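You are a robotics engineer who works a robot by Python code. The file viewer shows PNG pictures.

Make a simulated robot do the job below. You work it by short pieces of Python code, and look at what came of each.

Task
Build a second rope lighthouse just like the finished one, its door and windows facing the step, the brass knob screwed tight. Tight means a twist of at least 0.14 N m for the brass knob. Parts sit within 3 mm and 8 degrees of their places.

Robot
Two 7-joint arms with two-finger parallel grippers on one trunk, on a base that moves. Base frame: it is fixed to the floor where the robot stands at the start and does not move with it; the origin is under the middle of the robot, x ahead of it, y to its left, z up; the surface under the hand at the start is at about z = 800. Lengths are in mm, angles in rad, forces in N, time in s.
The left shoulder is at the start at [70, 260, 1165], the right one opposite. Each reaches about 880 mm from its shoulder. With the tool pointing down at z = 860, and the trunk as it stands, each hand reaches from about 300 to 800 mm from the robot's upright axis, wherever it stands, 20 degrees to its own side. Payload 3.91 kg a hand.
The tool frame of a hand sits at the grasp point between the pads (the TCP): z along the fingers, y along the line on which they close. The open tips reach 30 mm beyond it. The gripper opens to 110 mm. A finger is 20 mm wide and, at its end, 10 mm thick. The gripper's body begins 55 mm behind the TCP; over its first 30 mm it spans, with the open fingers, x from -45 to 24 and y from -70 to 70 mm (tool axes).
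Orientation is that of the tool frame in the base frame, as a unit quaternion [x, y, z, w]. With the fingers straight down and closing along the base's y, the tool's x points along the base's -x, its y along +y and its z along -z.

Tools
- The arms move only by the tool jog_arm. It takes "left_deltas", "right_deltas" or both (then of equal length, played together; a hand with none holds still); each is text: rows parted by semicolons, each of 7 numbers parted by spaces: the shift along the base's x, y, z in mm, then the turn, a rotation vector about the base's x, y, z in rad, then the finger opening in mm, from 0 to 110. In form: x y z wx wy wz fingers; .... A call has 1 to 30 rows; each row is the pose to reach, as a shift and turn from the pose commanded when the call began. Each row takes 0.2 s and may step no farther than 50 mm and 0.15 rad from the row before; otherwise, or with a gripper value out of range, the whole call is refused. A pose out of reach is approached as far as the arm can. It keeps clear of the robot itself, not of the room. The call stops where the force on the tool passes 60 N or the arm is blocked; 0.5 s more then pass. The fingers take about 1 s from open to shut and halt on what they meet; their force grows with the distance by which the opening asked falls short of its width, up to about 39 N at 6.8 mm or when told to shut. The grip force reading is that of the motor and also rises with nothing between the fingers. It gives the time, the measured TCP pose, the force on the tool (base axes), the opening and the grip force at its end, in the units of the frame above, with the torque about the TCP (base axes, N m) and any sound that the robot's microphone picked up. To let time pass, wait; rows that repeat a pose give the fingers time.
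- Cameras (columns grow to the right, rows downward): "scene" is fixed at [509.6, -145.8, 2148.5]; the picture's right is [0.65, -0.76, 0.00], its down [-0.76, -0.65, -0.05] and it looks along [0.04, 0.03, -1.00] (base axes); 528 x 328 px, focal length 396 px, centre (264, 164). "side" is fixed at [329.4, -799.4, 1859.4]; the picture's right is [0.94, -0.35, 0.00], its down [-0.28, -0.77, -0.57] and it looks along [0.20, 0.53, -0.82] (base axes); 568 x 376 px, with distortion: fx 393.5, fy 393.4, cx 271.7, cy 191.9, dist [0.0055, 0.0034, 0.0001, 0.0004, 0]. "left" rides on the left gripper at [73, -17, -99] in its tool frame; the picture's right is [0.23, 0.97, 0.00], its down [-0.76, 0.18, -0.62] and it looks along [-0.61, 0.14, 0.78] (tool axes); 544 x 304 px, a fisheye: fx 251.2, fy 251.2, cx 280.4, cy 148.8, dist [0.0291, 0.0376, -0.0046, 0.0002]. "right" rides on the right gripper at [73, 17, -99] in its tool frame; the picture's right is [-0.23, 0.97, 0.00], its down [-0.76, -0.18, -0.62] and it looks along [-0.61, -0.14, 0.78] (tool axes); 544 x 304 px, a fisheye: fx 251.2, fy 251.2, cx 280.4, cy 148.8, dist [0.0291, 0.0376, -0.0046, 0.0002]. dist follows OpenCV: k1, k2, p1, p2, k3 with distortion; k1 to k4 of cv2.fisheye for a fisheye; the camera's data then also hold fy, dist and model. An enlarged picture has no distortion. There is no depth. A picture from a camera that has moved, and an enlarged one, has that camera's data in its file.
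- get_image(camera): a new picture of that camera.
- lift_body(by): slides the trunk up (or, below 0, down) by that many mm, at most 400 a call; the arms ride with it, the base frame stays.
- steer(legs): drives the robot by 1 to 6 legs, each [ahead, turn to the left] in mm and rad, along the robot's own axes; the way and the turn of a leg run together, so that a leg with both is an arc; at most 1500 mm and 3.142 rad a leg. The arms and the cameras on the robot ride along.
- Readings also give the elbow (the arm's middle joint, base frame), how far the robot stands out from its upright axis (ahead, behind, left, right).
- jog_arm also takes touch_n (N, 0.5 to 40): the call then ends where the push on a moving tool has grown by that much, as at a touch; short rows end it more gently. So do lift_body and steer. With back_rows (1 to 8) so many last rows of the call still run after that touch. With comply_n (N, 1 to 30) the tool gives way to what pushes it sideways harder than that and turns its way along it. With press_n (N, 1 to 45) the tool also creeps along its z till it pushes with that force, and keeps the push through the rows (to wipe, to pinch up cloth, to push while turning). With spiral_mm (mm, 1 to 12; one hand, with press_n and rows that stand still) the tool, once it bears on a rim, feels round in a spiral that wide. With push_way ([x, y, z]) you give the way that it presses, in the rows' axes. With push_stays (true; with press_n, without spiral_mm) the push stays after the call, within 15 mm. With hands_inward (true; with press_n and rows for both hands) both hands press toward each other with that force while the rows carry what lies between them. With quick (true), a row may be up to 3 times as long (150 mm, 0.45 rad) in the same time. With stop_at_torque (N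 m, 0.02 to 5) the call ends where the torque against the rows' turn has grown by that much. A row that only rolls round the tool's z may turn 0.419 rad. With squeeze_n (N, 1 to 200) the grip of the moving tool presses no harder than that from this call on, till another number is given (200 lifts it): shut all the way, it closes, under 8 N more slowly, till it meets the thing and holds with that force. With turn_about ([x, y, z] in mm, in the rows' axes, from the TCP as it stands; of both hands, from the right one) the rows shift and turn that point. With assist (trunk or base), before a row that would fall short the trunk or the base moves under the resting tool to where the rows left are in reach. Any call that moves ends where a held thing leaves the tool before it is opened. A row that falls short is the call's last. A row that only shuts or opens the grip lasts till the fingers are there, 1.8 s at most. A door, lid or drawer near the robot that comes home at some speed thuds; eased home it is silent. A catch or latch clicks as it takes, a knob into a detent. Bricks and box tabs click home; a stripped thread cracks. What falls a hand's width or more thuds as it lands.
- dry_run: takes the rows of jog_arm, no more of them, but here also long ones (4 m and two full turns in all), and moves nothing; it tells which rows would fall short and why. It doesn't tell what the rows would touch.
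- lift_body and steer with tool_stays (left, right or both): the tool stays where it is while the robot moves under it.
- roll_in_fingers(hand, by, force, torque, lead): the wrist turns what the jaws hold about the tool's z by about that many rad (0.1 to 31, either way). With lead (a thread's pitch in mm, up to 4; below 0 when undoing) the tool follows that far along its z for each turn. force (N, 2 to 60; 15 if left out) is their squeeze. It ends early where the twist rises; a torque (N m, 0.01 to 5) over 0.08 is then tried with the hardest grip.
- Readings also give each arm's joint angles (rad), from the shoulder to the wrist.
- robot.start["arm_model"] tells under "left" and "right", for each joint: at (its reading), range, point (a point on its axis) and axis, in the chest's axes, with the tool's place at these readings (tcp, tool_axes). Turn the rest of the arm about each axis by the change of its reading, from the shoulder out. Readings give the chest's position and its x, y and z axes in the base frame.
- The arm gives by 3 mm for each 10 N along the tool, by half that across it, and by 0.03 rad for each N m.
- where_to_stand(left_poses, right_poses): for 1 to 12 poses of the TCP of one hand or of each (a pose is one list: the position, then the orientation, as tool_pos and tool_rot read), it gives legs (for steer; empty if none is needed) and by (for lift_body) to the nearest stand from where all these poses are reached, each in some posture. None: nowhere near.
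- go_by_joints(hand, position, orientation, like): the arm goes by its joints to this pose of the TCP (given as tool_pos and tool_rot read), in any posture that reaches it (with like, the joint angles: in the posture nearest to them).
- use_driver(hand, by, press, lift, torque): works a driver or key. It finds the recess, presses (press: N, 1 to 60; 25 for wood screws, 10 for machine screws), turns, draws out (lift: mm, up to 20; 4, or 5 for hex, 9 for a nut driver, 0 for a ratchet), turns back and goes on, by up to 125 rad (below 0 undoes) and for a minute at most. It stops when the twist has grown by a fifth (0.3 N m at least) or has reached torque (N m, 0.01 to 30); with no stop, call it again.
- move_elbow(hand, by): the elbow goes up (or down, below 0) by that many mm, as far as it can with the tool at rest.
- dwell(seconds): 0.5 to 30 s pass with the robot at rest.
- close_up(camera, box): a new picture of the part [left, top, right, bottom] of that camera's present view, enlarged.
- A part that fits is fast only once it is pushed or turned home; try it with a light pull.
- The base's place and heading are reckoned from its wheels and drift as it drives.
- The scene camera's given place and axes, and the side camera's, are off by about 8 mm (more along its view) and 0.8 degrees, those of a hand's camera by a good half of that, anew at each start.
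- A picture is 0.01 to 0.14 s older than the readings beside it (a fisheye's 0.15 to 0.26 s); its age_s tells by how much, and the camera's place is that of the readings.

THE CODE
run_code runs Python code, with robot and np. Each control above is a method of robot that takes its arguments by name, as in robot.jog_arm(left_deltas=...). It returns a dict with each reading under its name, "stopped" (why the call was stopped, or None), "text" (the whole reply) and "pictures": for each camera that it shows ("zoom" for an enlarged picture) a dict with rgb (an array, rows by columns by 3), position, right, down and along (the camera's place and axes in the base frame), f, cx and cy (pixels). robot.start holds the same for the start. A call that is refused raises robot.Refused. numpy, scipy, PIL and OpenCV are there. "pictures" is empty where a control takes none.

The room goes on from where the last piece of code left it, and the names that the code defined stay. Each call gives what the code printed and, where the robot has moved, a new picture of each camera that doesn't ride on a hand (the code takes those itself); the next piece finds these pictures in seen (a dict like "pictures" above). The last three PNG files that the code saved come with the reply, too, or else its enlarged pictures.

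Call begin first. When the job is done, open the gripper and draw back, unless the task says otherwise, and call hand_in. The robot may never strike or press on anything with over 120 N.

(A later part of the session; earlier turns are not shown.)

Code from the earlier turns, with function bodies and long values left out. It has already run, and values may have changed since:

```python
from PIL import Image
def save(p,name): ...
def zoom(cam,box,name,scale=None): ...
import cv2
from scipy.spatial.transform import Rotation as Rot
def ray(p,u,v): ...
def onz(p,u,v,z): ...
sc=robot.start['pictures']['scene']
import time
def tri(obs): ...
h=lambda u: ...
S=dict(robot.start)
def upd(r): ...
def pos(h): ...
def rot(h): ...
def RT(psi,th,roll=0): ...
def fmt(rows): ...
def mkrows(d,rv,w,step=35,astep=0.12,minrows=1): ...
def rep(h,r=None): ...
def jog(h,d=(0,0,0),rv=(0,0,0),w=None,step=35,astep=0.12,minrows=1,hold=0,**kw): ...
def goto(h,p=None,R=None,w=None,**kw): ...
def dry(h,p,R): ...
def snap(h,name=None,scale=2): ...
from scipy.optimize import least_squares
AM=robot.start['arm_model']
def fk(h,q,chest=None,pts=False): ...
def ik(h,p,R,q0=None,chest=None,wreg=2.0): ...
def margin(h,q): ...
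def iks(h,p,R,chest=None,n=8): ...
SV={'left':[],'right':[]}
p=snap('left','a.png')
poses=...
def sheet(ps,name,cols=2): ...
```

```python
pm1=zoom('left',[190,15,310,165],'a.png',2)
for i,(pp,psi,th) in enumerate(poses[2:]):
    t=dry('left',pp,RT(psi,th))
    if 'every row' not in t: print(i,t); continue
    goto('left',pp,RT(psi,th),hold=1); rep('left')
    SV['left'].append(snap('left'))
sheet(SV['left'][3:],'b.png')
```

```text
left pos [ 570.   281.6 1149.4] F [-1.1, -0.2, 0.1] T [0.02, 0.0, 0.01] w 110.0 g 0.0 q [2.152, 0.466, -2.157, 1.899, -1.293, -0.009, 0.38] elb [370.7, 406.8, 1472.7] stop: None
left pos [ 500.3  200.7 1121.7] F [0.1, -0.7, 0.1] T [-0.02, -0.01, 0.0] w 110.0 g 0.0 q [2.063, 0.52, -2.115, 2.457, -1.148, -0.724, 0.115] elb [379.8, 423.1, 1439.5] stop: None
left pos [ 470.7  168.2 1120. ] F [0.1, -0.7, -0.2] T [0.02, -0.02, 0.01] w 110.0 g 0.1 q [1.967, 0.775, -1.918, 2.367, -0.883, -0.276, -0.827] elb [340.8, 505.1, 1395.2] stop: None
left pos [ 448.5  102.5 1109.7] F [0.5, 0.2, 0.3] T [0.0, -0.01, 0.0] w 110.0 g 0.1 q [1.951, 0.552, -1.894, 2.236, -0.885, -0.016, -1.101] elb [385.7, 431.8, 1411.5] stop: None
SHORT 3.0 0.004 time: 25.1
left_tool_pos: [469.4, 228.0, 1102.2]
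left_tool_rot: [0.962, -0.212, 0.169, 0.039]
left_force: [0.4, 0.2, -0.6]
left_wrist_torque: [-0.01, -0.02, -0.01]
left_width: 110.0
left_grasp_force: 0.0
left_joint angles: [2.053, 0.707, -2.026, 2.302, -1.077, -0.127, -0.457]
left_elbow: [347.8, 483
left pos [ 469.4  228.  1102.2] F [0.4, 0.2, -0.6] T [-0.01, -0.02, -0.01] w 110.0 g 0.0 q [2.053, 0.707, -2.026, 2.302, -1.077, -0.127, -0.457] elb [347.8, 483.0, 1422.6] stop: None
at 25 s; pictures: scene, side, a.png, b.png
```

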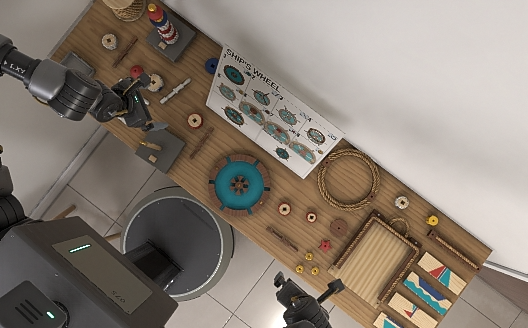

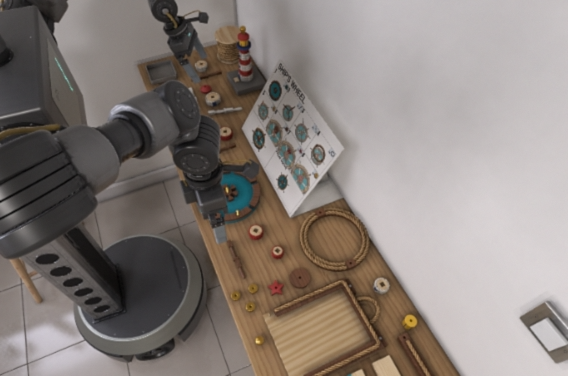

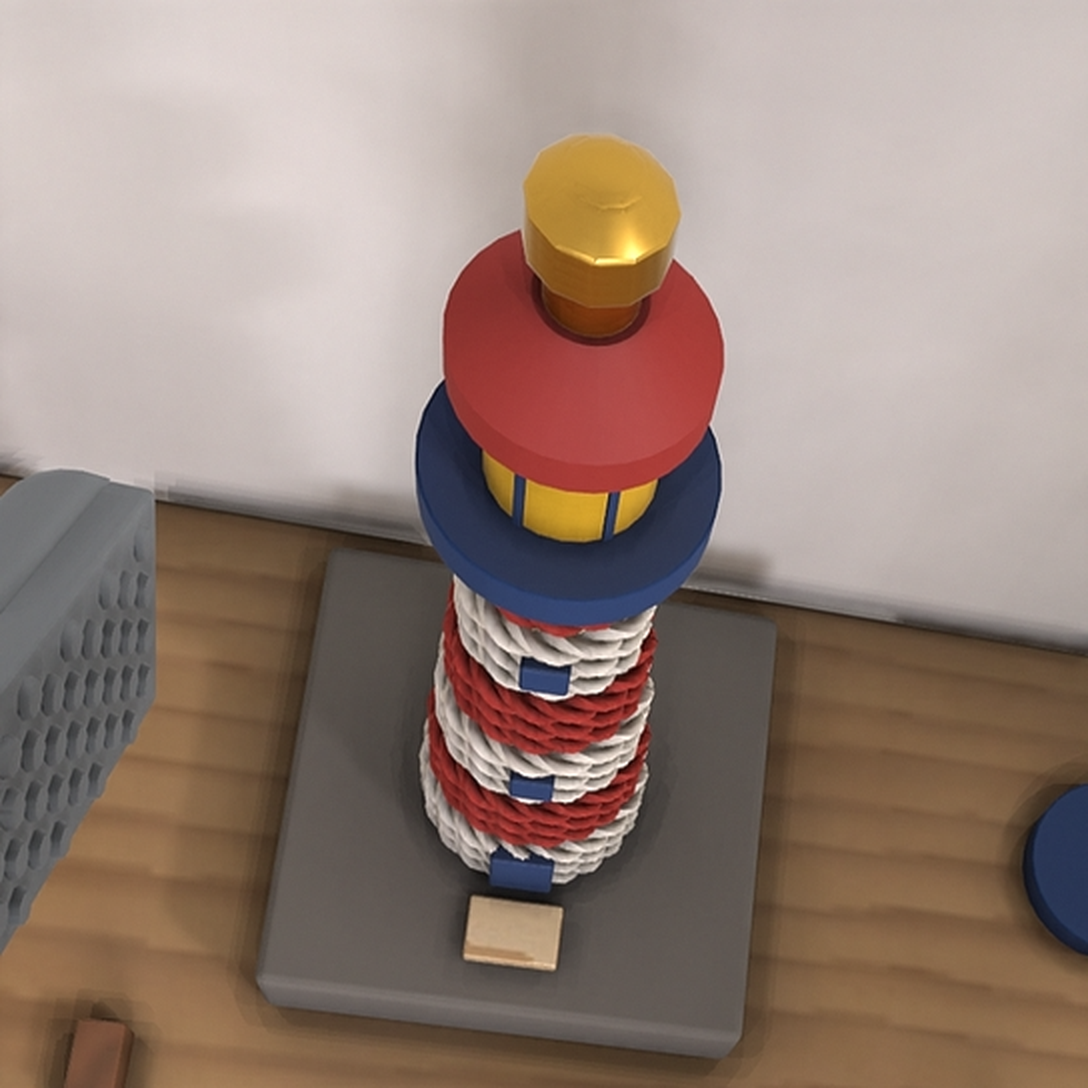

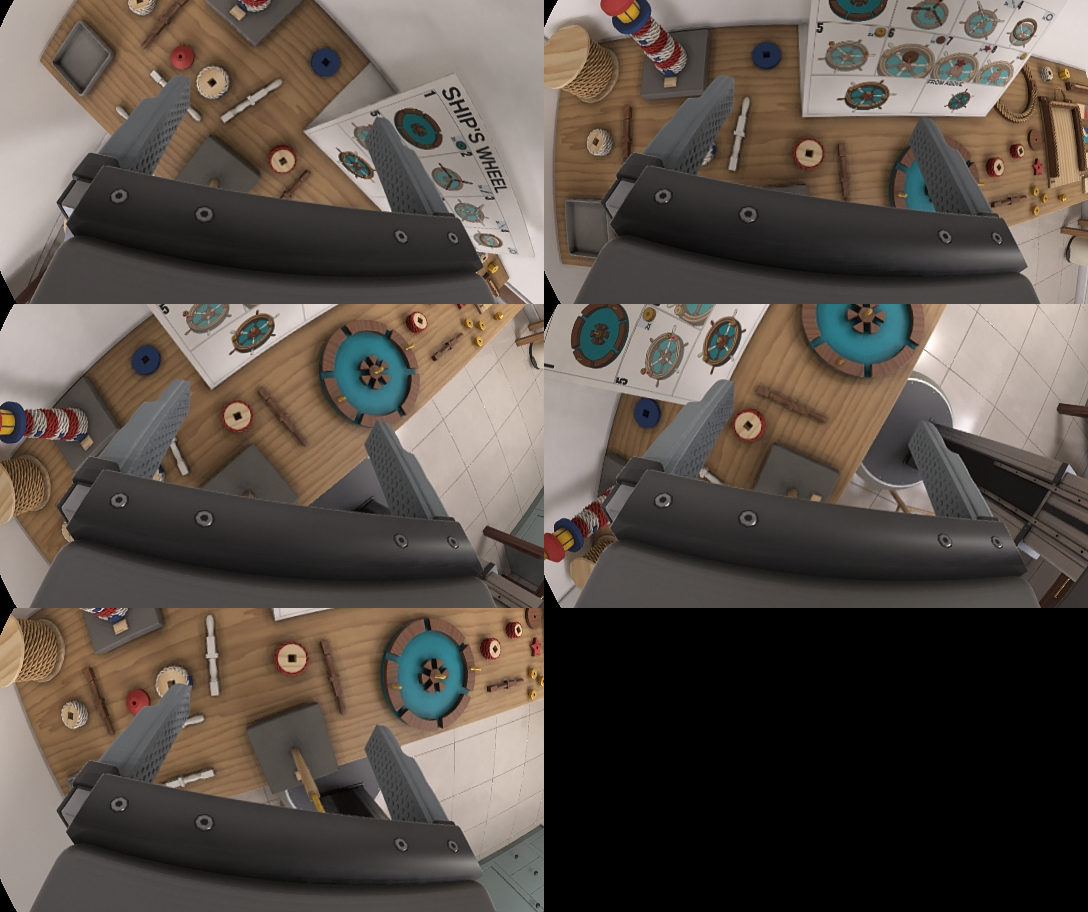

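```python
print(S['left_tool_rot'])
def camR(p):
    M=np.c_[p['right'],p['down'],p['along']]; U,_,Vt=np.linalg.svd(M); return U@Vt
def und(p,uv):
    uv=np.array(uv,float).reshape(-1,1,2)
    K=np.array([[p['f'],0,p['cx']],[0,p.get('fy',p['f']),p['cy']],[0,0,1.]])
    if p.get('model')=='fisheye': xy=cv2.fisheye.undistortPoints(uv,K,np.array(p['dist'],float))[:,0]
    elif 'dist' in p: xy=cv2.undistortPoints(uv,K,np.array(p['dist'],float))[:,0]
    else: xy=(uv[:,0]-[p['cx'],p['cy']])/p['f']
    d=np.c_[xy,np.ones(len(xy))]; return d/np.linalg.norm(d,axis=1)[:,None]
def gripmask(h):
    m=np.full((304,544),255,np.uint8)
    if h=='left':
        cv2.fillPoly(m,[np.array([(0,304),(0,230),(50,200),(65,160),(135,90),(175,68),(198,72),(198,110),(165,168),(365,195),(357,135),(372,110),(395,115),(460,205),(495,270),(495,304)])],0)
    else:
        cv2.fillPoly(m,[np.array([(20,304),(55,240),(95,195),(170,108),(195,107),(208,135),(195,192),(400,160),(368,105),(368,65),(400,65),(500,160),(510,215),(544,260),(544,304)])],0)
    m[:,:25]=0
    return m
sift=cv2.SIFT_create(contrastThreshold=0.015)
def feats(p,h):
    g=cv2.cvtColor(p['rgb'],cv2.COLOR_RGB2GRAY); g=cv2.resize(g,None,fx=2,fy=2,interpolation=cv2.INTER_CUBIC)
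    k,d=sift.detectAndCompute(g,cv2.resize(gripmask(h),None,fx=2,fy=2))
    uv=np.array([x.pt for x in k]); uv=(uv-0.25+0.5)/2-0.5
    return und(p,uv),d
def matches(ps,h):
    F=[feats(p,h) for p in ps]; M=[]
    bf=cv2.BFMatcher()
    for i in range(len(ps)):
        for j in range(i+1,len(ps)):
            mm=[a for a,b in bf.knnMatch(F[i][1],F[j][1],k=2) if a.distance<0.72*b.distance]
            if len(mm)>5: M.append((i,j,F[i][0][[a.queryIdx for a in mm]],F[j][0][[a.trainIdx for a in mm]]))
    return M
def epi(x,ps,M,ret=False):
    dR=Rot.from_rotvec(x[3:6]/1000).as_matrix(); out=[];pts=[]
    C=[(np.array(p['position'])+camR(p)@x[:3],camR(p)@dR) for p in ps]
    for i,j,a,b in M:
        da=a@C[i][1].T; db=b@C[j][1].T; t=C[j][0]-C[i][0]
        na=np.cross(t,da); nb=np.cross(t,db)
        out.append(251*np.sum(na*db,1)/np.sqrt(np.sum(na*na,1)+np.sum(nb*nb,1)))
        if ret:
            n=np.cross(da,db); s=np.sum(nb*n,1)/np.sum(n*n,1); pts.append(C[i][0]+da*s[:,None])
    if ret: return np.concatenate(out),np.concatenate(pts)
    return np.concatenate(out)
def calib(ps,h):
    M=matches(ps,h); x=np.zeros(6)
    print('n',sum(len(m[2]) for m in M),'med0',np.median(np.abs(epi(x,ps,M))))
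    for fs in (2,0.7,0.3):
        s=least_squares(epi,x,args=(ps,M),loss='cauchy',f_scale=fs); x=s.x
    e,pts=epi(x,ps,M,True)
    print('x',x.round(2),'med',np.median(np.abs(e)),'sd',(0.25*np.sqrt(np.diag(np.linalg.inv(s.jac.T@s.jac)))).round(2))
    return x,M,e,pts
xl,Ml,e,pts=calib(SV['left'],'left')
g=pts[(np.abs(e)<0.4)&(pts[:,2]>770)&(pts[:,2]<840)]
print(np.histogram(g[:,2],bins=np.arange(770,840,2)))
```

```text
[0.962, -0.212, 0.169, 0.039]
n 4442 med0 0.5424294729029862
x [-2.35  1.1   3.36 -4.93  1.6   6.58] med 0.348760667699739 sd [0.15 0.17 0.13 0.37 0.3  0.34]
(array([ 4,  3,  4, 10,  6, 11,  3, 19, 27, 27, 46, 48, 54, 55, 61, 52, 73,
       54, 68, 53, 67, 56, 54, 49, 58, 52, 38, 29, 32, 20, 12, 10, 12, 12]), array([770, 772, 774, 776, 778, 780, 782, 784, 786, 788, 790, 792, 794,
       796, 798, 800, 802, 804, 806, 808, 810, 812, 814, 816, 818, 820,
       822, 824, 826, 828, 830, 832, 834, 836, 838]))
at 25 s; pictures: none, as the robot has not moved
```

```python
def dwell(s=0.5): return upd(robot.dwell(seconds=s))
def look(h,name=None,scale=2):
    dwell(0.5); return snap(h,name,scale)
SV['left']=[look('left')]
goto('left',[470,40,1110],RT(-25,25)); SV['left'].append(look('left'))
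poses=[([470,0,1000],-30,35),([470,-40,990],-70,35),([440,-60,1010],-90,20),([500,20,1000],0,20),([520,30,1010],30,25),([520,0,980],-10,50),([480,-20,960],-45,50),([480,0,950],-20,10),([470,0,1100],-20,35)]
for i,(pp,psi,th) in enumerate(poses):
    t=dry('left',pp,RT(psi,th))
    if 'every row' not in t: print(i,t); continue
    goto('left',pp,RT(psi,th),hold=1); rep('left')
    SV['left'].append(look('left'))
    if i==5: zoom('side',[130,90,280,230],'b.png',2)
sheet(SV['left'][1:],'a.png')
xl,Ml,e,pts=calib(SV['left'],'left')
g=pts[(np.abs(e)<0.4)&(pts[:,2]>770)&(pts[:,2]<840)]
print(np.histogram(g[:,2],bins=np.arange(770,840,2)))
```

```text
SHORT 3.5 0.003 time: 27.3
left_tool_pos: [469.4, 38.5, 1106.9]
left_tool_rot: [0.953, -0.21, 0.212, 0.046]
left_force: [0.5, 1.0, -1.6]
left_wrist_torque: [0.02, -0.03, 0.02]
left_width: 110.0
left_grasp_force: 0.0
left_joint angles: [2.018, 0.162, -1.913, 2.166, -1.094, -0.211, -0.028]
left_elbow: [418.8, 293.4, 
left pos [ 470.5    1.7 1000.2] F [-0.6, -0.1, -0.6] T [-0.02, -0.01, -0.01] w 110.0 g 0.1 q [1.745, 0.054, -2.068, 2.098, -0.976, -0.684, -0.15] elb [448.2, 254.7, 1348.2] stop: None
left pos [470.7 -40.1 989.5] F [0.3, -0.1, 0.5] T [-0.02, -0.02, 0.01] w 110.0 g 0.0 q [1.639, 0.223, -2.019, 1.939, -0.567, -0.333, -1.239] elb [442.7, 316.4, 1311.4] stop: None
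left pos [ 439.8  -60.  1010.7] F [0.6, 0.7, 0.1] T [0.01, -0.01, -0.04] w 110.0 g 0.1 q [1.806, 0.024, -2.03, 1.848, -0.73, 0.023, -1.325] elb [443.8, 240.4, 1367.9] stop: None
left pos [ 500.2   21.2 1001.6] F [-0.5, -0.4, 0.1] T [0.01, -0.01, -0.01] w 110.0 g 0.1 q [1.792, -0.019, -2.03, 1.854, -1.157, -0.251, 0.279] elb [441.6, 223.0, 1365.8] stop: None
left pos [ 520.5   28.2 1010.2] F [0.5, -0.3, 0.1] T [0.02, 0.0, 0.01] w 110.0 g 0.0 q [1.824, -0.164, -2.077, 1.684, -1.312, -0.119, 0.782] elb [428.9, 171.8, 1370.7] stop: None
left pos [519.    1.1 978.8] F [0.3, 0.2, -0.2] T [0.04, -0.01, 0.0] w 110.0 g 0.1 q [1.71, -0.204, -2.26, 1.929, -1.23, -0.915, 0.51] elb [432.2, 159.3, 1328.7] stop: None
left pos [481.9 -19.3 961.1] F [-0.5, -0.9, 1.0] T [0.0, 0.03, -0.01] w 110.0 g 0.1 q [1.541, 0.243, -2.22, 2.054, -0.159, -0.908, -1.148] elb [441.1, 325.2, 1265.8] stop: None
left pos [4.797e+02 4.000e-01 9.496e+02] F [-0.9, -1.1, 0.2] T [-0.02, 0.03, 0.02] w 110.0 g 0.2 q [1.695, -0.03, -2.066, 1.737, -1.023, -0.124, -0.171] elb [445.2, 220.2, 1328.0] stop: None
left pos [ 471.    -1.3 1101.7] F [0.3, 0.3, 0.5] T [0.01, 0.01, -0.01] w 110.0 g 0.1 q [2.014, -0.012, -1.941, 2.169, -1.166, -0.426, 0.244] elb [416.5, 225.8, 1444.8] stop: None
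n 10216 med0 0.8393334433026456
x [-1.54  0.46  1.83 -5.41  0.12 -1.44] med 0.4702843767860012 sd [0.07 0.05 0.09 0.17 0.19 0.19]
(array([  3,   5,   7,   4,   6,  12,  13,  18,  25,  36,  48,  54,  83,
        96, 166, 166, 174, 148, 163, 156, 139, 149, 124, 142, 189, 213,
       225, 153,  82,  64,  44,  51,  31,  24]), array([770, 772, 774, 776, 778, 780, 782, 784, 786, 788, 790, 792, 794,
       796, 798, 800, 802, 804, 806, 808, 810, 812, 814, 816, 818, 820,
       822, 824, 826, 828, 830, 832, 834, 836, 838]))
at 48 s; pictures: scene, side, b.png, a.png
```

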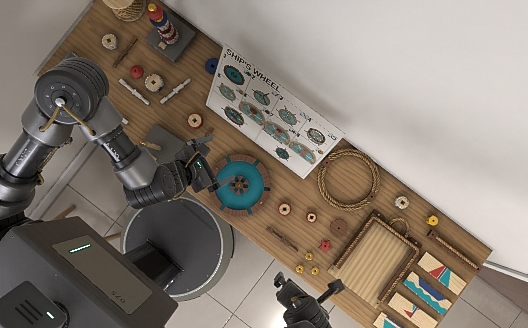

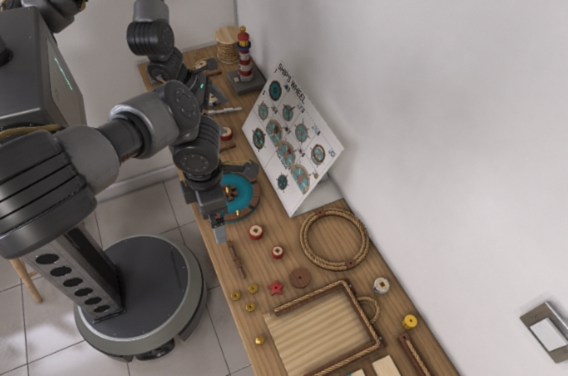

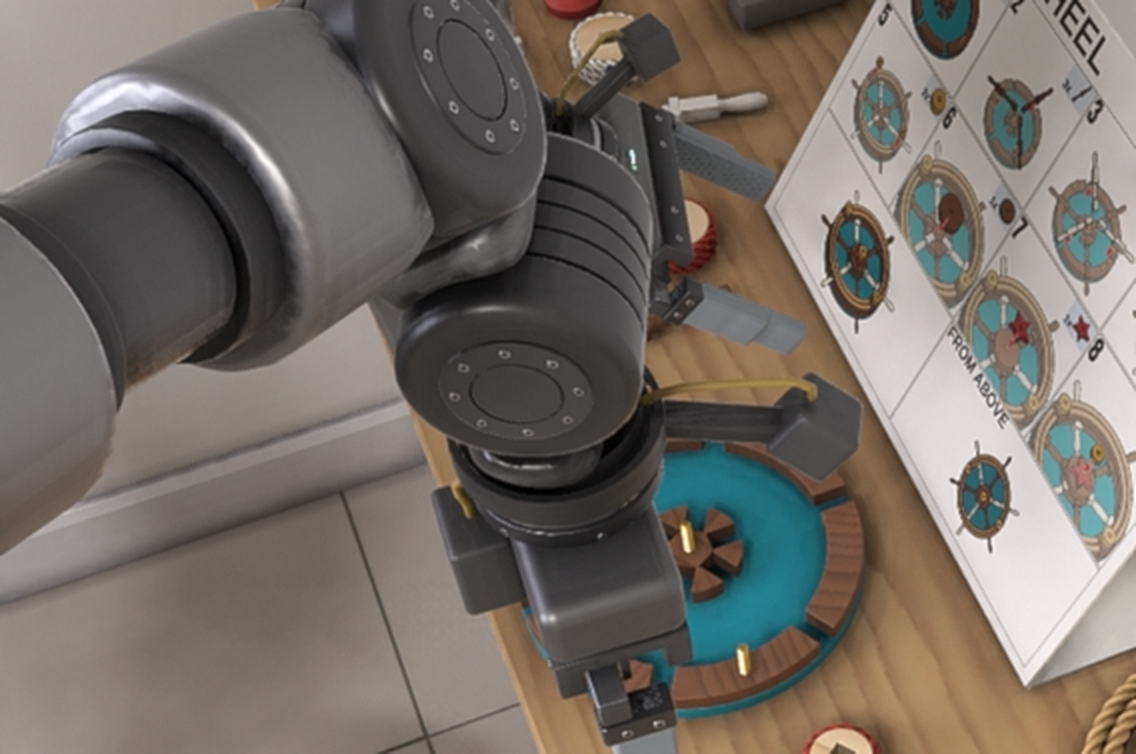

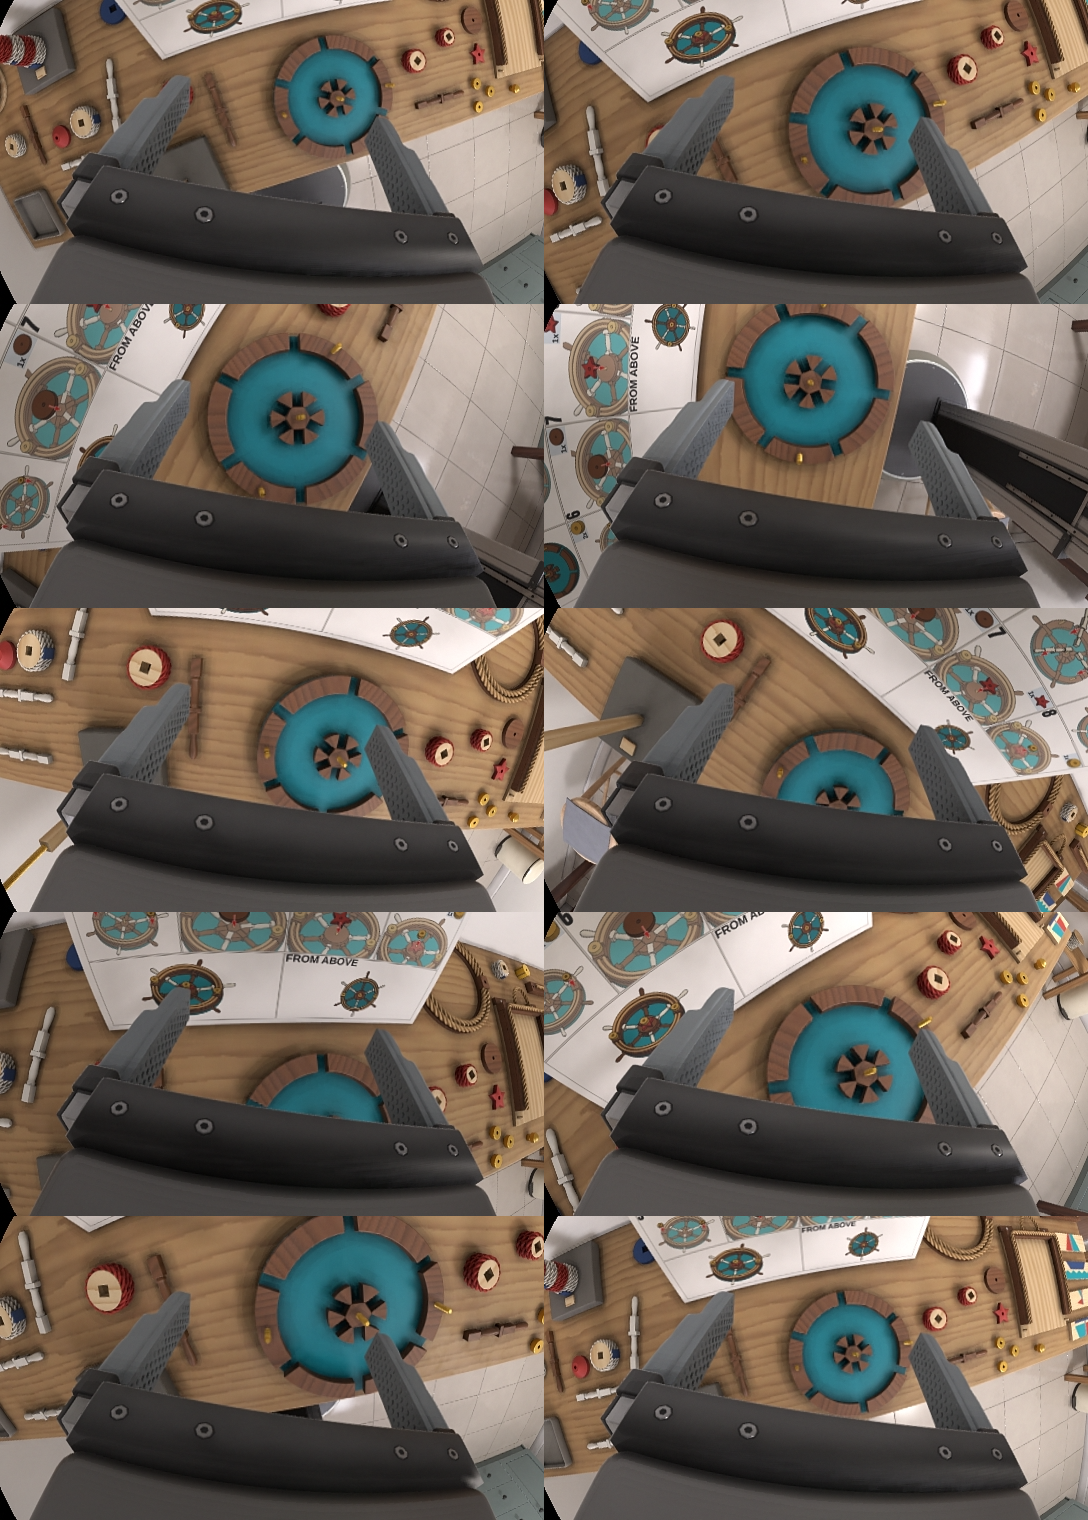

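```python
def matches_uv(ps,h):
    F=[]
    for p in ps:
        g=cv2.cvtColor(p['rgb'],cv2.COLOR_RGB2GRAY); g=cv2.resize(g,None,fx=2,fy=2,interpolation=cv2.INTER_CUBIC)
        k,d=sift.detectAndCompute(g,cv2.resize(gripmask(h),None,fx=2,fy=2))
        uv=np.array([x.pt for x in k]); F.append(((uv-0.25+0.5)/2-0.5,d))
    M=[];bf=cv2.BFMatcher()
    for i in range(len(ps)):
        for j in range(i+1,len(ps)):
            mm=[a for a,b in bf.knnMatch(F[i][1],F[j][1],k=2) if a.distance<0.7*b.distance]
            if len(mm)>5: M.append((i,j,np.array([a.queryIdx for a in mm]),np.array([a.trainIdx for a in mm])))
    return [f[0] for f in F],M
def calib2(ps,h,intr=False,sp=0.5,sa=2.0,FM=None):
    F,M=FM or matches_uv(ps,h); n=len(ps)
    Rs=[camR(p) for p in ps]
    def e_(x,ret=False):
        dR=Rot.from_rotvec(x[3:6]/1000).as_matrix(); C=[];D=[]
        for i,p in enumerate(ps):
            v=x[9+6*i:15+6*i]
            R=Rs[i]@dR@Rot.from_rotvec(v[3:]/1000).as_matrix()
            C.append(np.array(p['position'])+Rs[i]@x[:3]+v[:3])
            q=dict(p); q['f']=p['f']+x[6]; q['fy']=p['fy']+x[6]; q['cx']=p['cx']+x[7]; q['cy']=p['cy']+x[8]
            D.append(und(q,F[i])@R.T)
        out=[];pts=[]
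        for i,j,a,b in M:
            da=D[i][a];db=D[j][b];t=C[j]-C[i];na=np.cross(t,da);nb=np.cross(t,db)
            out.append(251*np.sum(na*db,1)/np.sqrt(np.sum(na*na,1)+np.sum(nb*nb,1)))
            if ret:
                nn=np.cross(da,db); s=np.sum(nb*nn,1)/np.sum(nn*nn,1); pts.append(np.c_[C[i]+da*s[:,None],np.linalg.norm(nn,axis=1)])
        if ret: return np.concatenate(out),np.concatenate(pts)
        return np.concatenate(out)
    x=np.zeros(9+6*n)
    pw=np.r_[[1/5]*3,[1/10]*3,[1/2 if intr else 100]*3,np.tile([1/sp]*3+[1/sa]*3,n)]
    for fs in (1.5,0.6,0.35,0.3):
        w=1/np.sqrt(1+(e_(x)/fs)**2)**2/0.6
        s=least_squares(lambda x:np.r_[e_(x)*w,x*pw],x,max_nfev=4); x=s.x
    e,pts=e_(x,True)
    print('x',x[:9].round(2),'med',np.median(np.abs(e)).round(3),'sd',np.sqrt(np.diag(np.linalg.inv(s.jac.T@s.jac)))[:9].round(2))
    print('view rms',x[9:].reshape(-1,6).std(0).round(2))
    return x,e,pts
FM=matches_uv(SV['left'],'left')
t0=time.time()
x1,e,pts=calib2(SV['left'],'left',False,FM=FM)
g=pts[(np.abs(e)<0.3)&(pts[:,2]>780)&(pts[:,2]<840)&(pts[:,3]>0.2)]
print(np.histogram(g[:,2],bins=np.arange(780,840,2))[0])
x2,e,pts=calib2(SV['left'],'left',True,FM=FM)
print(x1[9:].reshape(-1,6).round(1)); print(time.time()-t0)
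```

```text
x [-1.06  0.28  1.62 -5.66 -0.45  1.9   0.   -0.   -0.  ] med 0.213 sd [0.41 0.37 0.91 1.27 1.22 2.12 0.01 0.01 0.01]
view rms [0.2  0.49 0.29 0.78 0.61 1.24]
[  0   0   0   0   1   1   4  18  41  60  37  17  22  14  30  14   8  10
  27  96 163  76  12   5   8   6   2   5   4]
x [-1.13  0.04  1.51 -3.65 -0.34  1.64  0.06 -0.03 -0.68] med 0.212 sd [0.43 0.39 0.96 2.11 2.02 2.07 0.37 0.49 0.52]
view rms [0.19 0.48 0.28 0.74 0.64 1.3 ]
[[ 0.  -0.   0.1 -0.6 -0.2 -0.9]
 [-0.   0.5 -0.3 -0.5 -0.7 -0.5]
 [-0.4 -0.   0.6 -0.   0.5  1.1]
 [-0.2 -0.1  0.3  0.5  0.1  0.7]
 [ 0.3 -0.2 -0.4  2.1 -0.7 -0.5]
 [ 0.2  0.6  0.2  0.2 -0.2 -1.7]
 [ 0.1  0.2 -0.2 -0.2  1.4 -1.4]
 [-0.1 -1.2 -0.2 -1.   0.6  2.2]
 [ 0.1  0.3 -0.2 -0.5  0.2  1.5]
 [-0.1  0.4  0.2 -0.  -0.6 -1. ]
 [ 0.2 -0.5 -0.1 -0.3 -0.5  0.7]]
29.133604288101196
at 48 s; pictures: none, as the robot has not moved
```

```python
CAL={'left':x1[:6].copy(),'right':np.zeros(6)}
def cor(p,h):
    q=dict(p); R=camR(p); x=CAL[h]
    q['position']=np.array(p['position'])+R@x[:3]; R2=R@Rot.from_rotvec(x[3:]/1000).as_matrix()
    q['right'],q['down'],q['along']=R2.T
    return q
def proj(p,X):
    X=np.atleast_2d(np.array(X,float)); c=(X-np.array(p['position']))@camR(p)
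    if p.get('model')=='fisheye':
        r=np.hypot(c[:,0],c[:,1]); th=np.arctan2(r,c[:,2]); k=p['dist']
        td=th*(1+k[0]*th**2+k[1]*th**4+k[2]*th**6+k[3]*th**8)
        xy=c[:,:2]*(td/np.maximum(r,1e-9))[:,None]
    else: xy=c[:,:2]/c[:,2:]
    return xy*[p['f'],p.get('fy',p['f'])]+[p['cx'],p['cy']]
print(dry('left',[400,-130,1270],RT(-95,95)))
goto('left',[430,-60,1230],RT(-70,60)); rep('left')
goto('left',[400,-140,1260],RT(-95,100)); rep('left')
p=cor(look('left','a.png'),'left')
print(proj(p,[pos('right'),pos('right')+[0,0,200]]))
```

```text
every row is in reach
left pos [ 429.5  -59.2 1229.1] F [-0.2, 0.6, -0.3] T [-0.02, -0.01, 0.01] w 110.0 g 0.0 q [1.836, 0.419, -1.609, 2.286, -0.611, -0.412, -1.005] elb [416.0, 386.3, 1391.6] stop: None
left pos [ 400.7 -139.5 1258.6] F [-0.5, 0.9, -0.5] T [0.04, 0.02, 0.02] w 110.0 g 0.2 q [1.265, 0.337, -1.459, 2.058, 0.038, -0.023, -1.831] elb [419.8, 361.4, 1188.6] stop: None
[[278.48960676  98.74611581]
 [313.24836315 -42.4082046 ]]
at 53 s; pictures: scene, side, a.png
```

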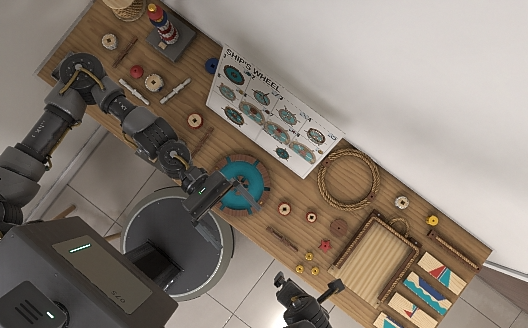

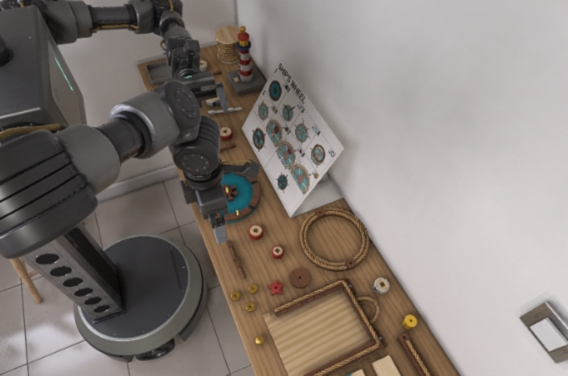

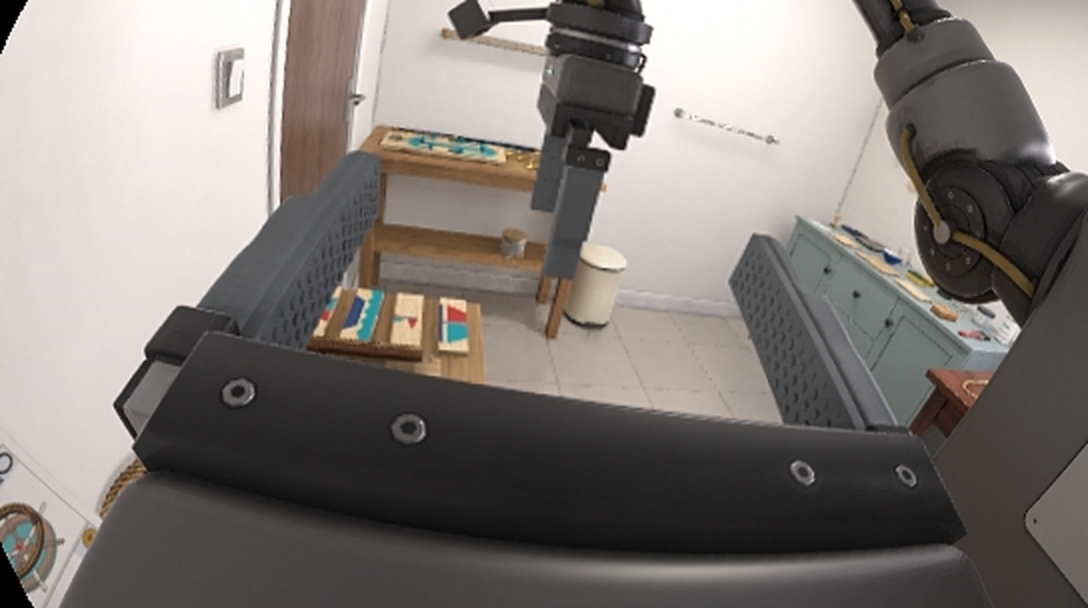

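```python
goto('left',[400,-140,1290],RT(-95,118)); rep('left')
p=cor(look('left'),'left')
c=proj(p,[pos('right')+[10,0,75]])[0]; print(c)
def zoomc(h,c,half,name=None,scale=2):
    box=[int(round(c[0]-half)),int(round(c[1]-half)),int(round(c[0]+half)),int(round(c[1]+half))]
    sx=max(0,-box[0])-max(0,box[2]-544); sy=max(0,-box[1])-max(0,box[3]-304)
    box=[box[0]+sx,box[1]+sy,box[2]+sx,box[3]+sy]
    q=cor(robot.close_up(camera=h,box=box)['pictures']['zoom'],h); q['tp']=pos(h); q['tr']=rot(h)
    if name: Image.fromarray(big(q,scale)).save(name)
    return q
def big(q,s=2): return cv2.resize(q['rgb'],None,fx=s,fy=s,interpolation=cv2.INTER_CUBIC)
def line(im,q,X,col=(0,255,0),s=2,closed=False):
    uv=(proj(q,X)+0.5)*s-0.5
    cv2.polylines(im,[np.round(uv*16).astype(np.int32)],closed,col,1,cv2.LINE_AA,4)
def text(im,q,X,t,col=(255,0,0),s=2):
    uv=((proj(q,X)+0.5)*s-0.5)[0]; cv2.putText(im,t,(int(uv[0]),int(uv[1])),0,0.45,col,1,cv2.LINE_AA)
q=zoomc('left',c,90); im=big(q)
T=lambda x,y,z: pos('right')+rot('right').apply([x,y,z])
for x in range(-60,121,20): line(im,q,[T(x,0,40),T(x,0,-200)]); text(im,q,T(x,0,45),str(x))
for z in range(-200,41,20): line(im,q,[T(-60,0,z),T(120,0,z)]); text(im,q,T(-62,0,z),str(z))
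Image.fromarray(im).save('a.png')
```

```text
left pos [ 398.5 -141.6 1290.5] F [-0.6, 0.7, -0.7] T [-0.03, 0.01, -0.01] w 110.0 g 0.1 q [1.089, 0.255, -1.395, 2.007, 0.243, 0.096, -1.965] elb [404.3, 326.4, 1128.2] stop: None
[264.54369274 121.17442161]
at 55 s; pictures: scene, side, a.png
```

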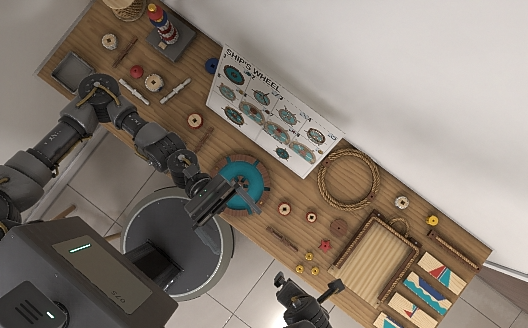

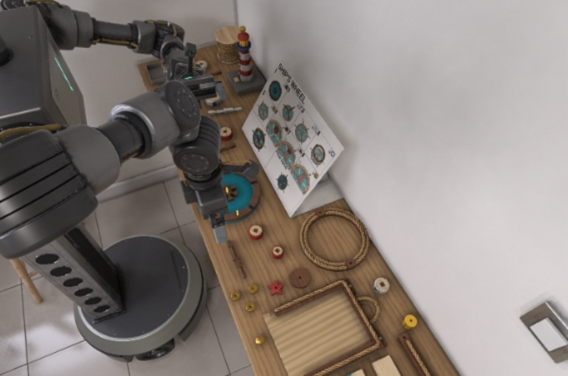

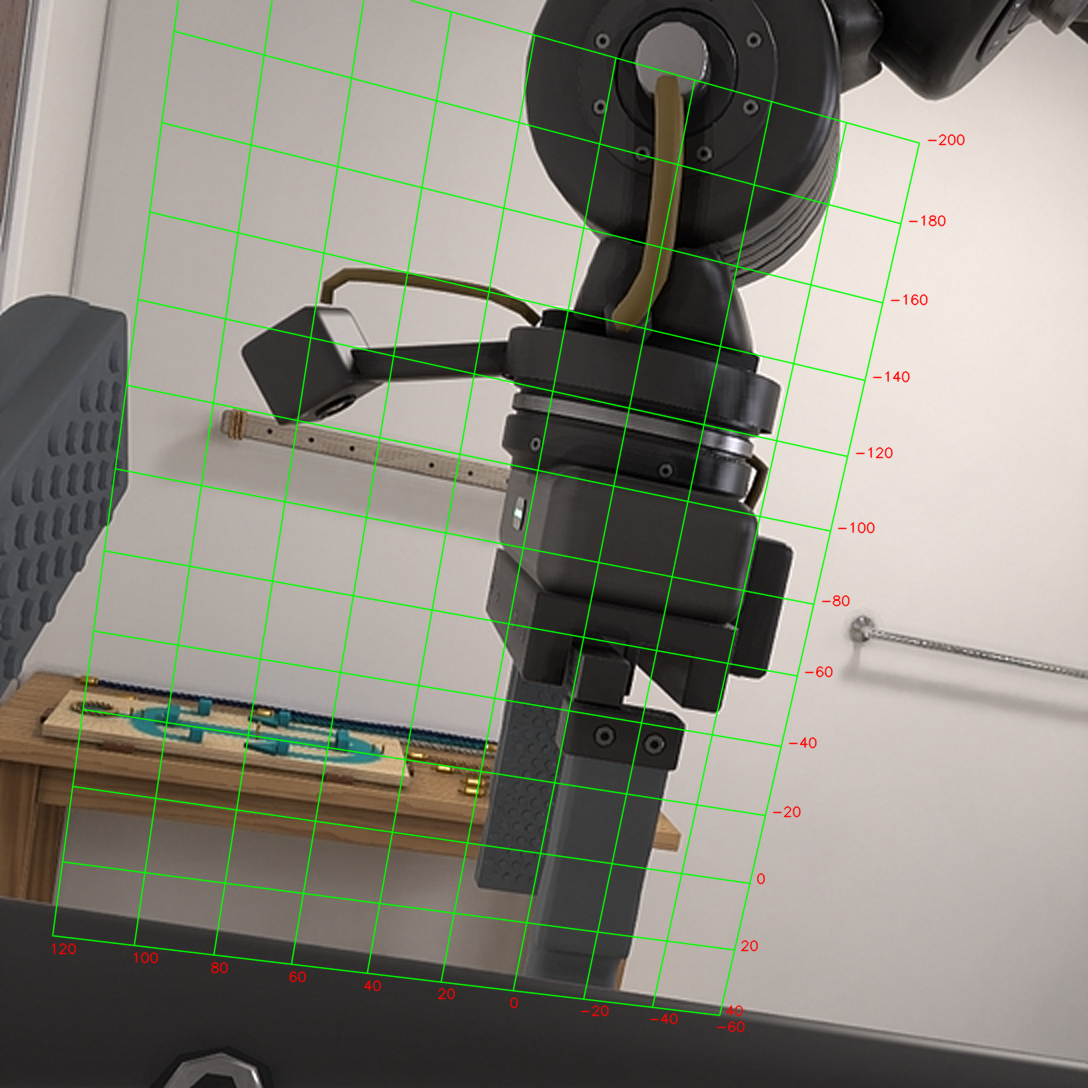

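```python
POST=np.array([397,236,1028.])
def seg(a,b,n=12): return np.linspace(a,b,n)
def obst():
    O={}
    O['post']=(seg([POST[0],POST[1],820],[POST[0],POST[1],POST[2]],22),8)
    O['model']=(seg([683,432,820],[683,432,1030],22),28)
    O['spool']=(seg([690,600,800],[690,600,880],5),65)
    a,b,c,d=np.array([[585,187,800],[610,-230,800],[751,-222,1065],[727,196,1062.]])
    O['board']=(np.array([a+(b-a)*s+(d-a)*t for s in np.linspace(0,1,22) for t in np.linspace(0,1,16)]),5)
    return O
def body(h,q,p=None,R=None):
    t,Rt,P=fk(h,q,pts=True)
    if p is not None: t=np.array(p,float);Rt=R.as_matrix()
    L=[('upper',seg(P[1],P[3]),65),('fore',seg(P[3],P[4]),55),('wrist',seg(P[4],P[5],4),52),('neck',seg(P[5],t-100*Rt[:,2],6),40)]
    g=np.array([[x,y,z] for x in(-20,0,20) for y in np.linspace(-65,65,9) for z in(-58,-80)]+[[-41,y,z] for y in(-25,0,25) for z in(-65,-90)])
    L.append(('grip',g@Rt.T+t,5))
    sy=-17 if h=='left' else 17
    L.append(('cam',np.array([[80,sy*1.1,-107],[60,sy*.8,-112]])@Rt.T+t,18))
    return L
def clear(h,q=None,p=None,R=None):
    q=S[h+'_joint angles'] if q is None else q; out=[]
    for n,X,r in body(h,q,p,R):
        for on,(Y,ro) in obst().items():
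            out.append((round(float(np.linalg.norm(X[:,None]-Y[None],axis=2).min()-r-ro)),n,on))
        out.append((round(float(715-X[:,1].max()-r)),n,'lwall'))
        out.append((round(float((797-0.055*X[:,1]-X[:,0]).min()-r)),n,'bwall'))
        m=X[:,0]>320-r
        if m.any(): out.append((round(float(X[m,2].min()-r-799)),n,'table'))
    return sorted(out)[:3]
def predict(h,p,R,n=5,q=None):
    p0=pos(h);R0=rot(h);rv=(R*R0.inv()).as_rotvec(); q=np.array(S[h+'_joint angles']); worst=[]
    rg=np.array(AM[h]['range'])
    for i in range(1,n+1):
        pi=p0+(np.array(p)-p0)*i/n; Ri=Rot.from_rotvec(rv*i/n)*R0; q0=q.copy()
        def f(q):
            t,Rt=fk(h,q); return np.r_[t-pi,200*(Rot.from_matrix(Rt)*Ri.inv()).as_rotvec(),2*(q-q0)]
        q=least_squares(f,np.clip(q0,rg[:,0]+.03,rg[:,1]-.03),bounds=(rg[:,0]+.02,rg[:,1]-.02)).x
        worst+=clear(h,q,pi,Ri)
    return sorted(set(worst))[:3],q.round(2)
def safe(h,p,R,lim=20,**kw):
    t=dry(h,p,R)
    assert 'every row' in t,t
    w,q=predict(h,p,R)
    assert w[0][0]>=lim,(w,q)
    r=goto(h,p,R,**kw); print('  ',h,pos(h).round(1),'q',S[h+'_joint angles'],'clear',clear(h)[:2]); return r
A=18
def tcpfor(G,R,a=A): return np.array(G,float)-a*R.apply([0,0,1])
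print(clear('left'))
safe('left',[430,-20,1250],RT(-75,60))
R=RT(-60,50)
print(predict('left',tcpfor([397,236,1100],R),R), dry('left',tcpfor([397,236,1100],R),R))
```

```text
[(52, 'fore', 'post'), (62, 'upper', 'post'), (139, 'wrist', 'post')]
   left [ 429.1  -21.4 1248.9] q [1.845, 0.564, -1.562, 2.306, -0.595, -0.218, -1.108] clear [(213, 'upper', 'lwall'), (223, 'fore', 'lwall')]
([(31, 'upper', 'lwall'), (41, 'fore', 'lwall'), (68, 'upper', 'lwall')], array([ 2.28,  1.29, -2.55,  2.49, -0.37, -0.09, -1.63])) left hand would fall short: row 5, 6, 7 (row 5: joint 3, 4 at its end (1 is at the shoulder); short by 43.0 mm and 0.052 rad; another posture of the arm reaches the last pose; with assist the robot looks for a place from which the rows are in reach)
at 57 s; pictures: scene, side
```

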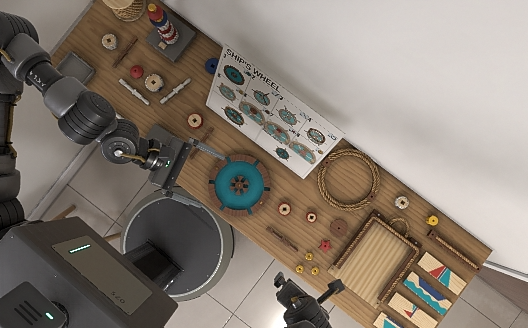

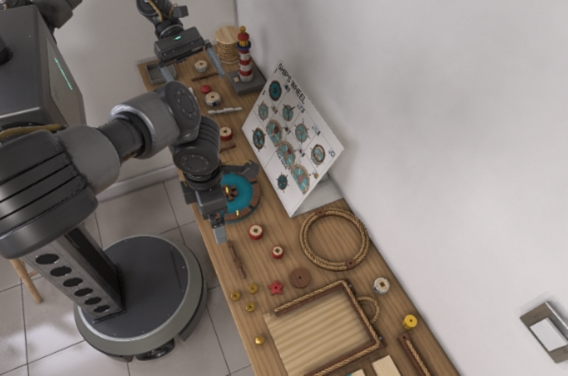

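```python
upd(robot.lift_body(by=90)); rep('left')
R=RT(-85,35)
safe('left',[420,120,1200],RT(-80,40))
safe('left',tcpfor([397,236,1090],R),R)
p=cor(look('left','a.png'),'left'); SV['left'].append(snap('left'))
c=proj(p,[[397,236,975],[397,236,1028],[397,236,820]]); print(c)
q1=zoomc('left',c[0],40,'b.png')
```

```text
left pos [ 429.1  -21.3 1338.3] F [0.8, 0.1, -0.1] T [-0.01, -0.01, 0.0] w 110.0 g 0.0 q [1.85, 0.564, -1.562, 2.304, -0.593, -0.213, -1.105] elb [393.5, 436.5, 1476.1] stop: None
   left [ 419.8  120.3 1199. ] q [1.752, 0.826, -1.733, 2.349, -0.773, -0.028, -1.431] clear [(132, 'upper', 'lwall'), (142, 'fore', 'lwall')]
   left [ 394.9  247.5 1105.6] q [1.583, 1.134, -1.848, 2.26, -0.794, 0.079, -1.977] clear [(58, 'upper', 'lwall'), (68, 'fore', 'lwall')]
[[266.58644728 124.1177419 ]
 [271.68263192 122.826179  ]
 [259.28479368 125.98127382]]
at 63 s; pictures: scene, side, a.png, b.png
```

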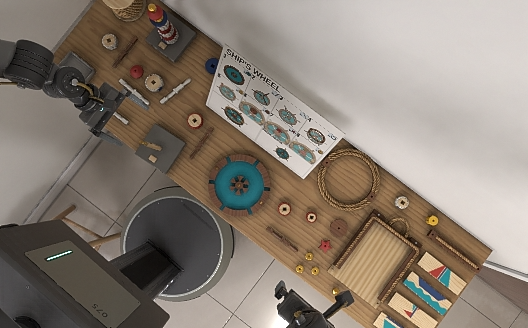

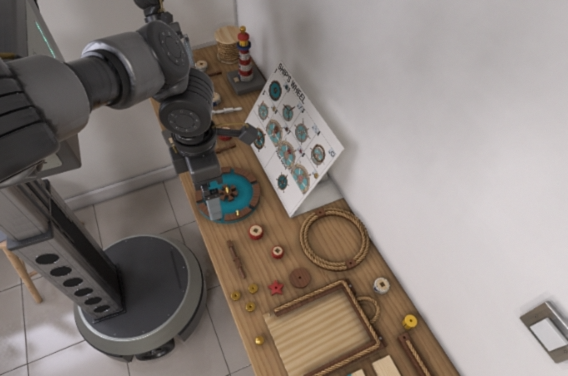

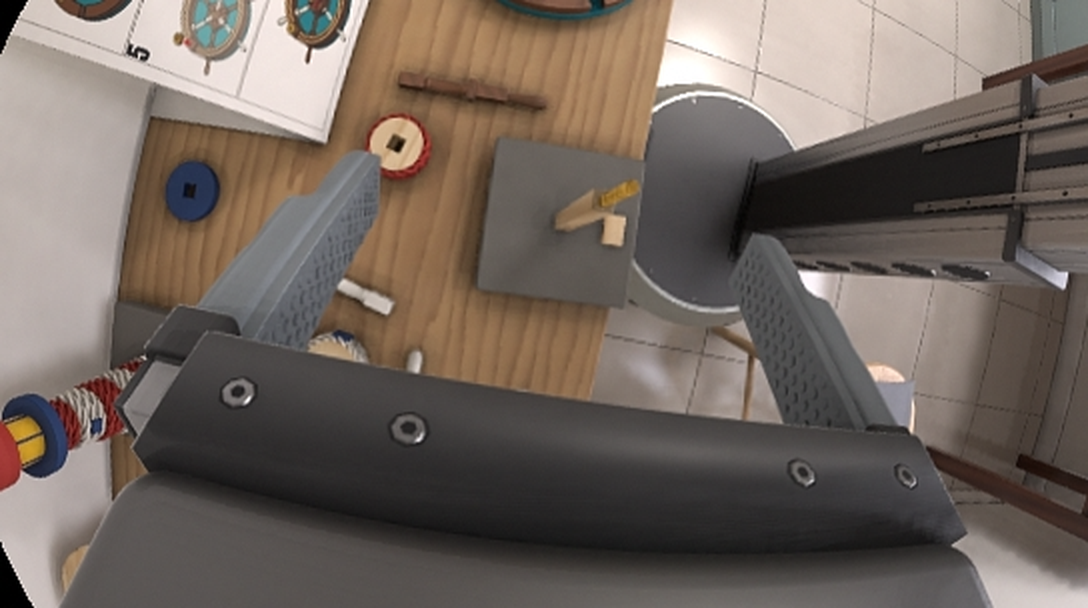

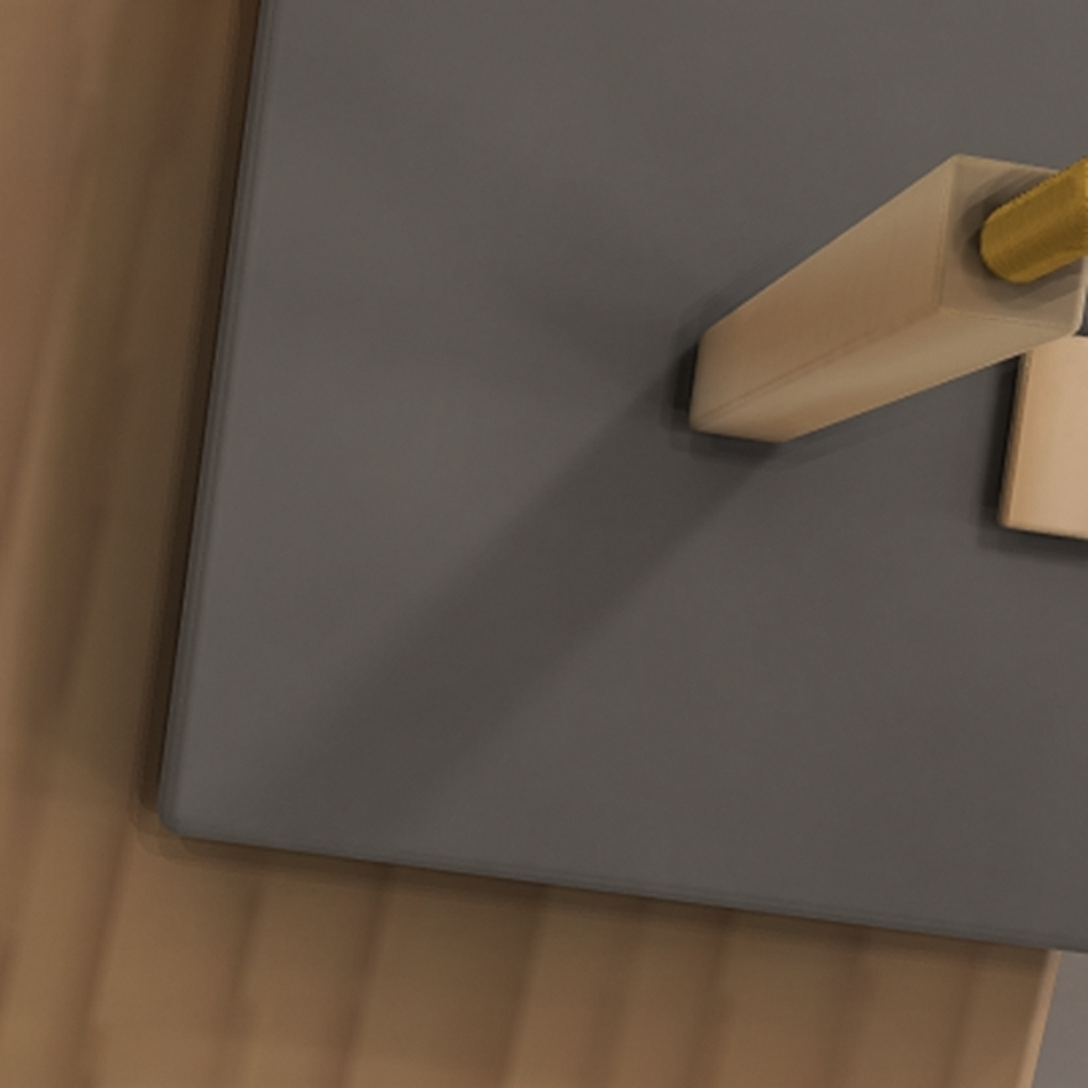

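```python
q1=zoomc('left',[290,110],50,'a.png')
now=robot.get_image(camera='scene')['pictures']['scene']
a=sc['rgb'].astype(int); b=now['rgb'].astype(int)
im=np.vstack([np.hstack([sc['rgb'],now['rgb']]),np.hstack([np.clip(np.abs(a-b)*3,0,255).astype(np.uint8),((a+b)//2).astype(np.uint8)])])
Image.fromarray(im).resize((1584,984),Image.LANCZOS).save('b.png')
pa2=zoom('scene',[120,110,200,180],'c.png',2)
```

```text
at 63 s; pictures: a.png, b.png, c.png
```

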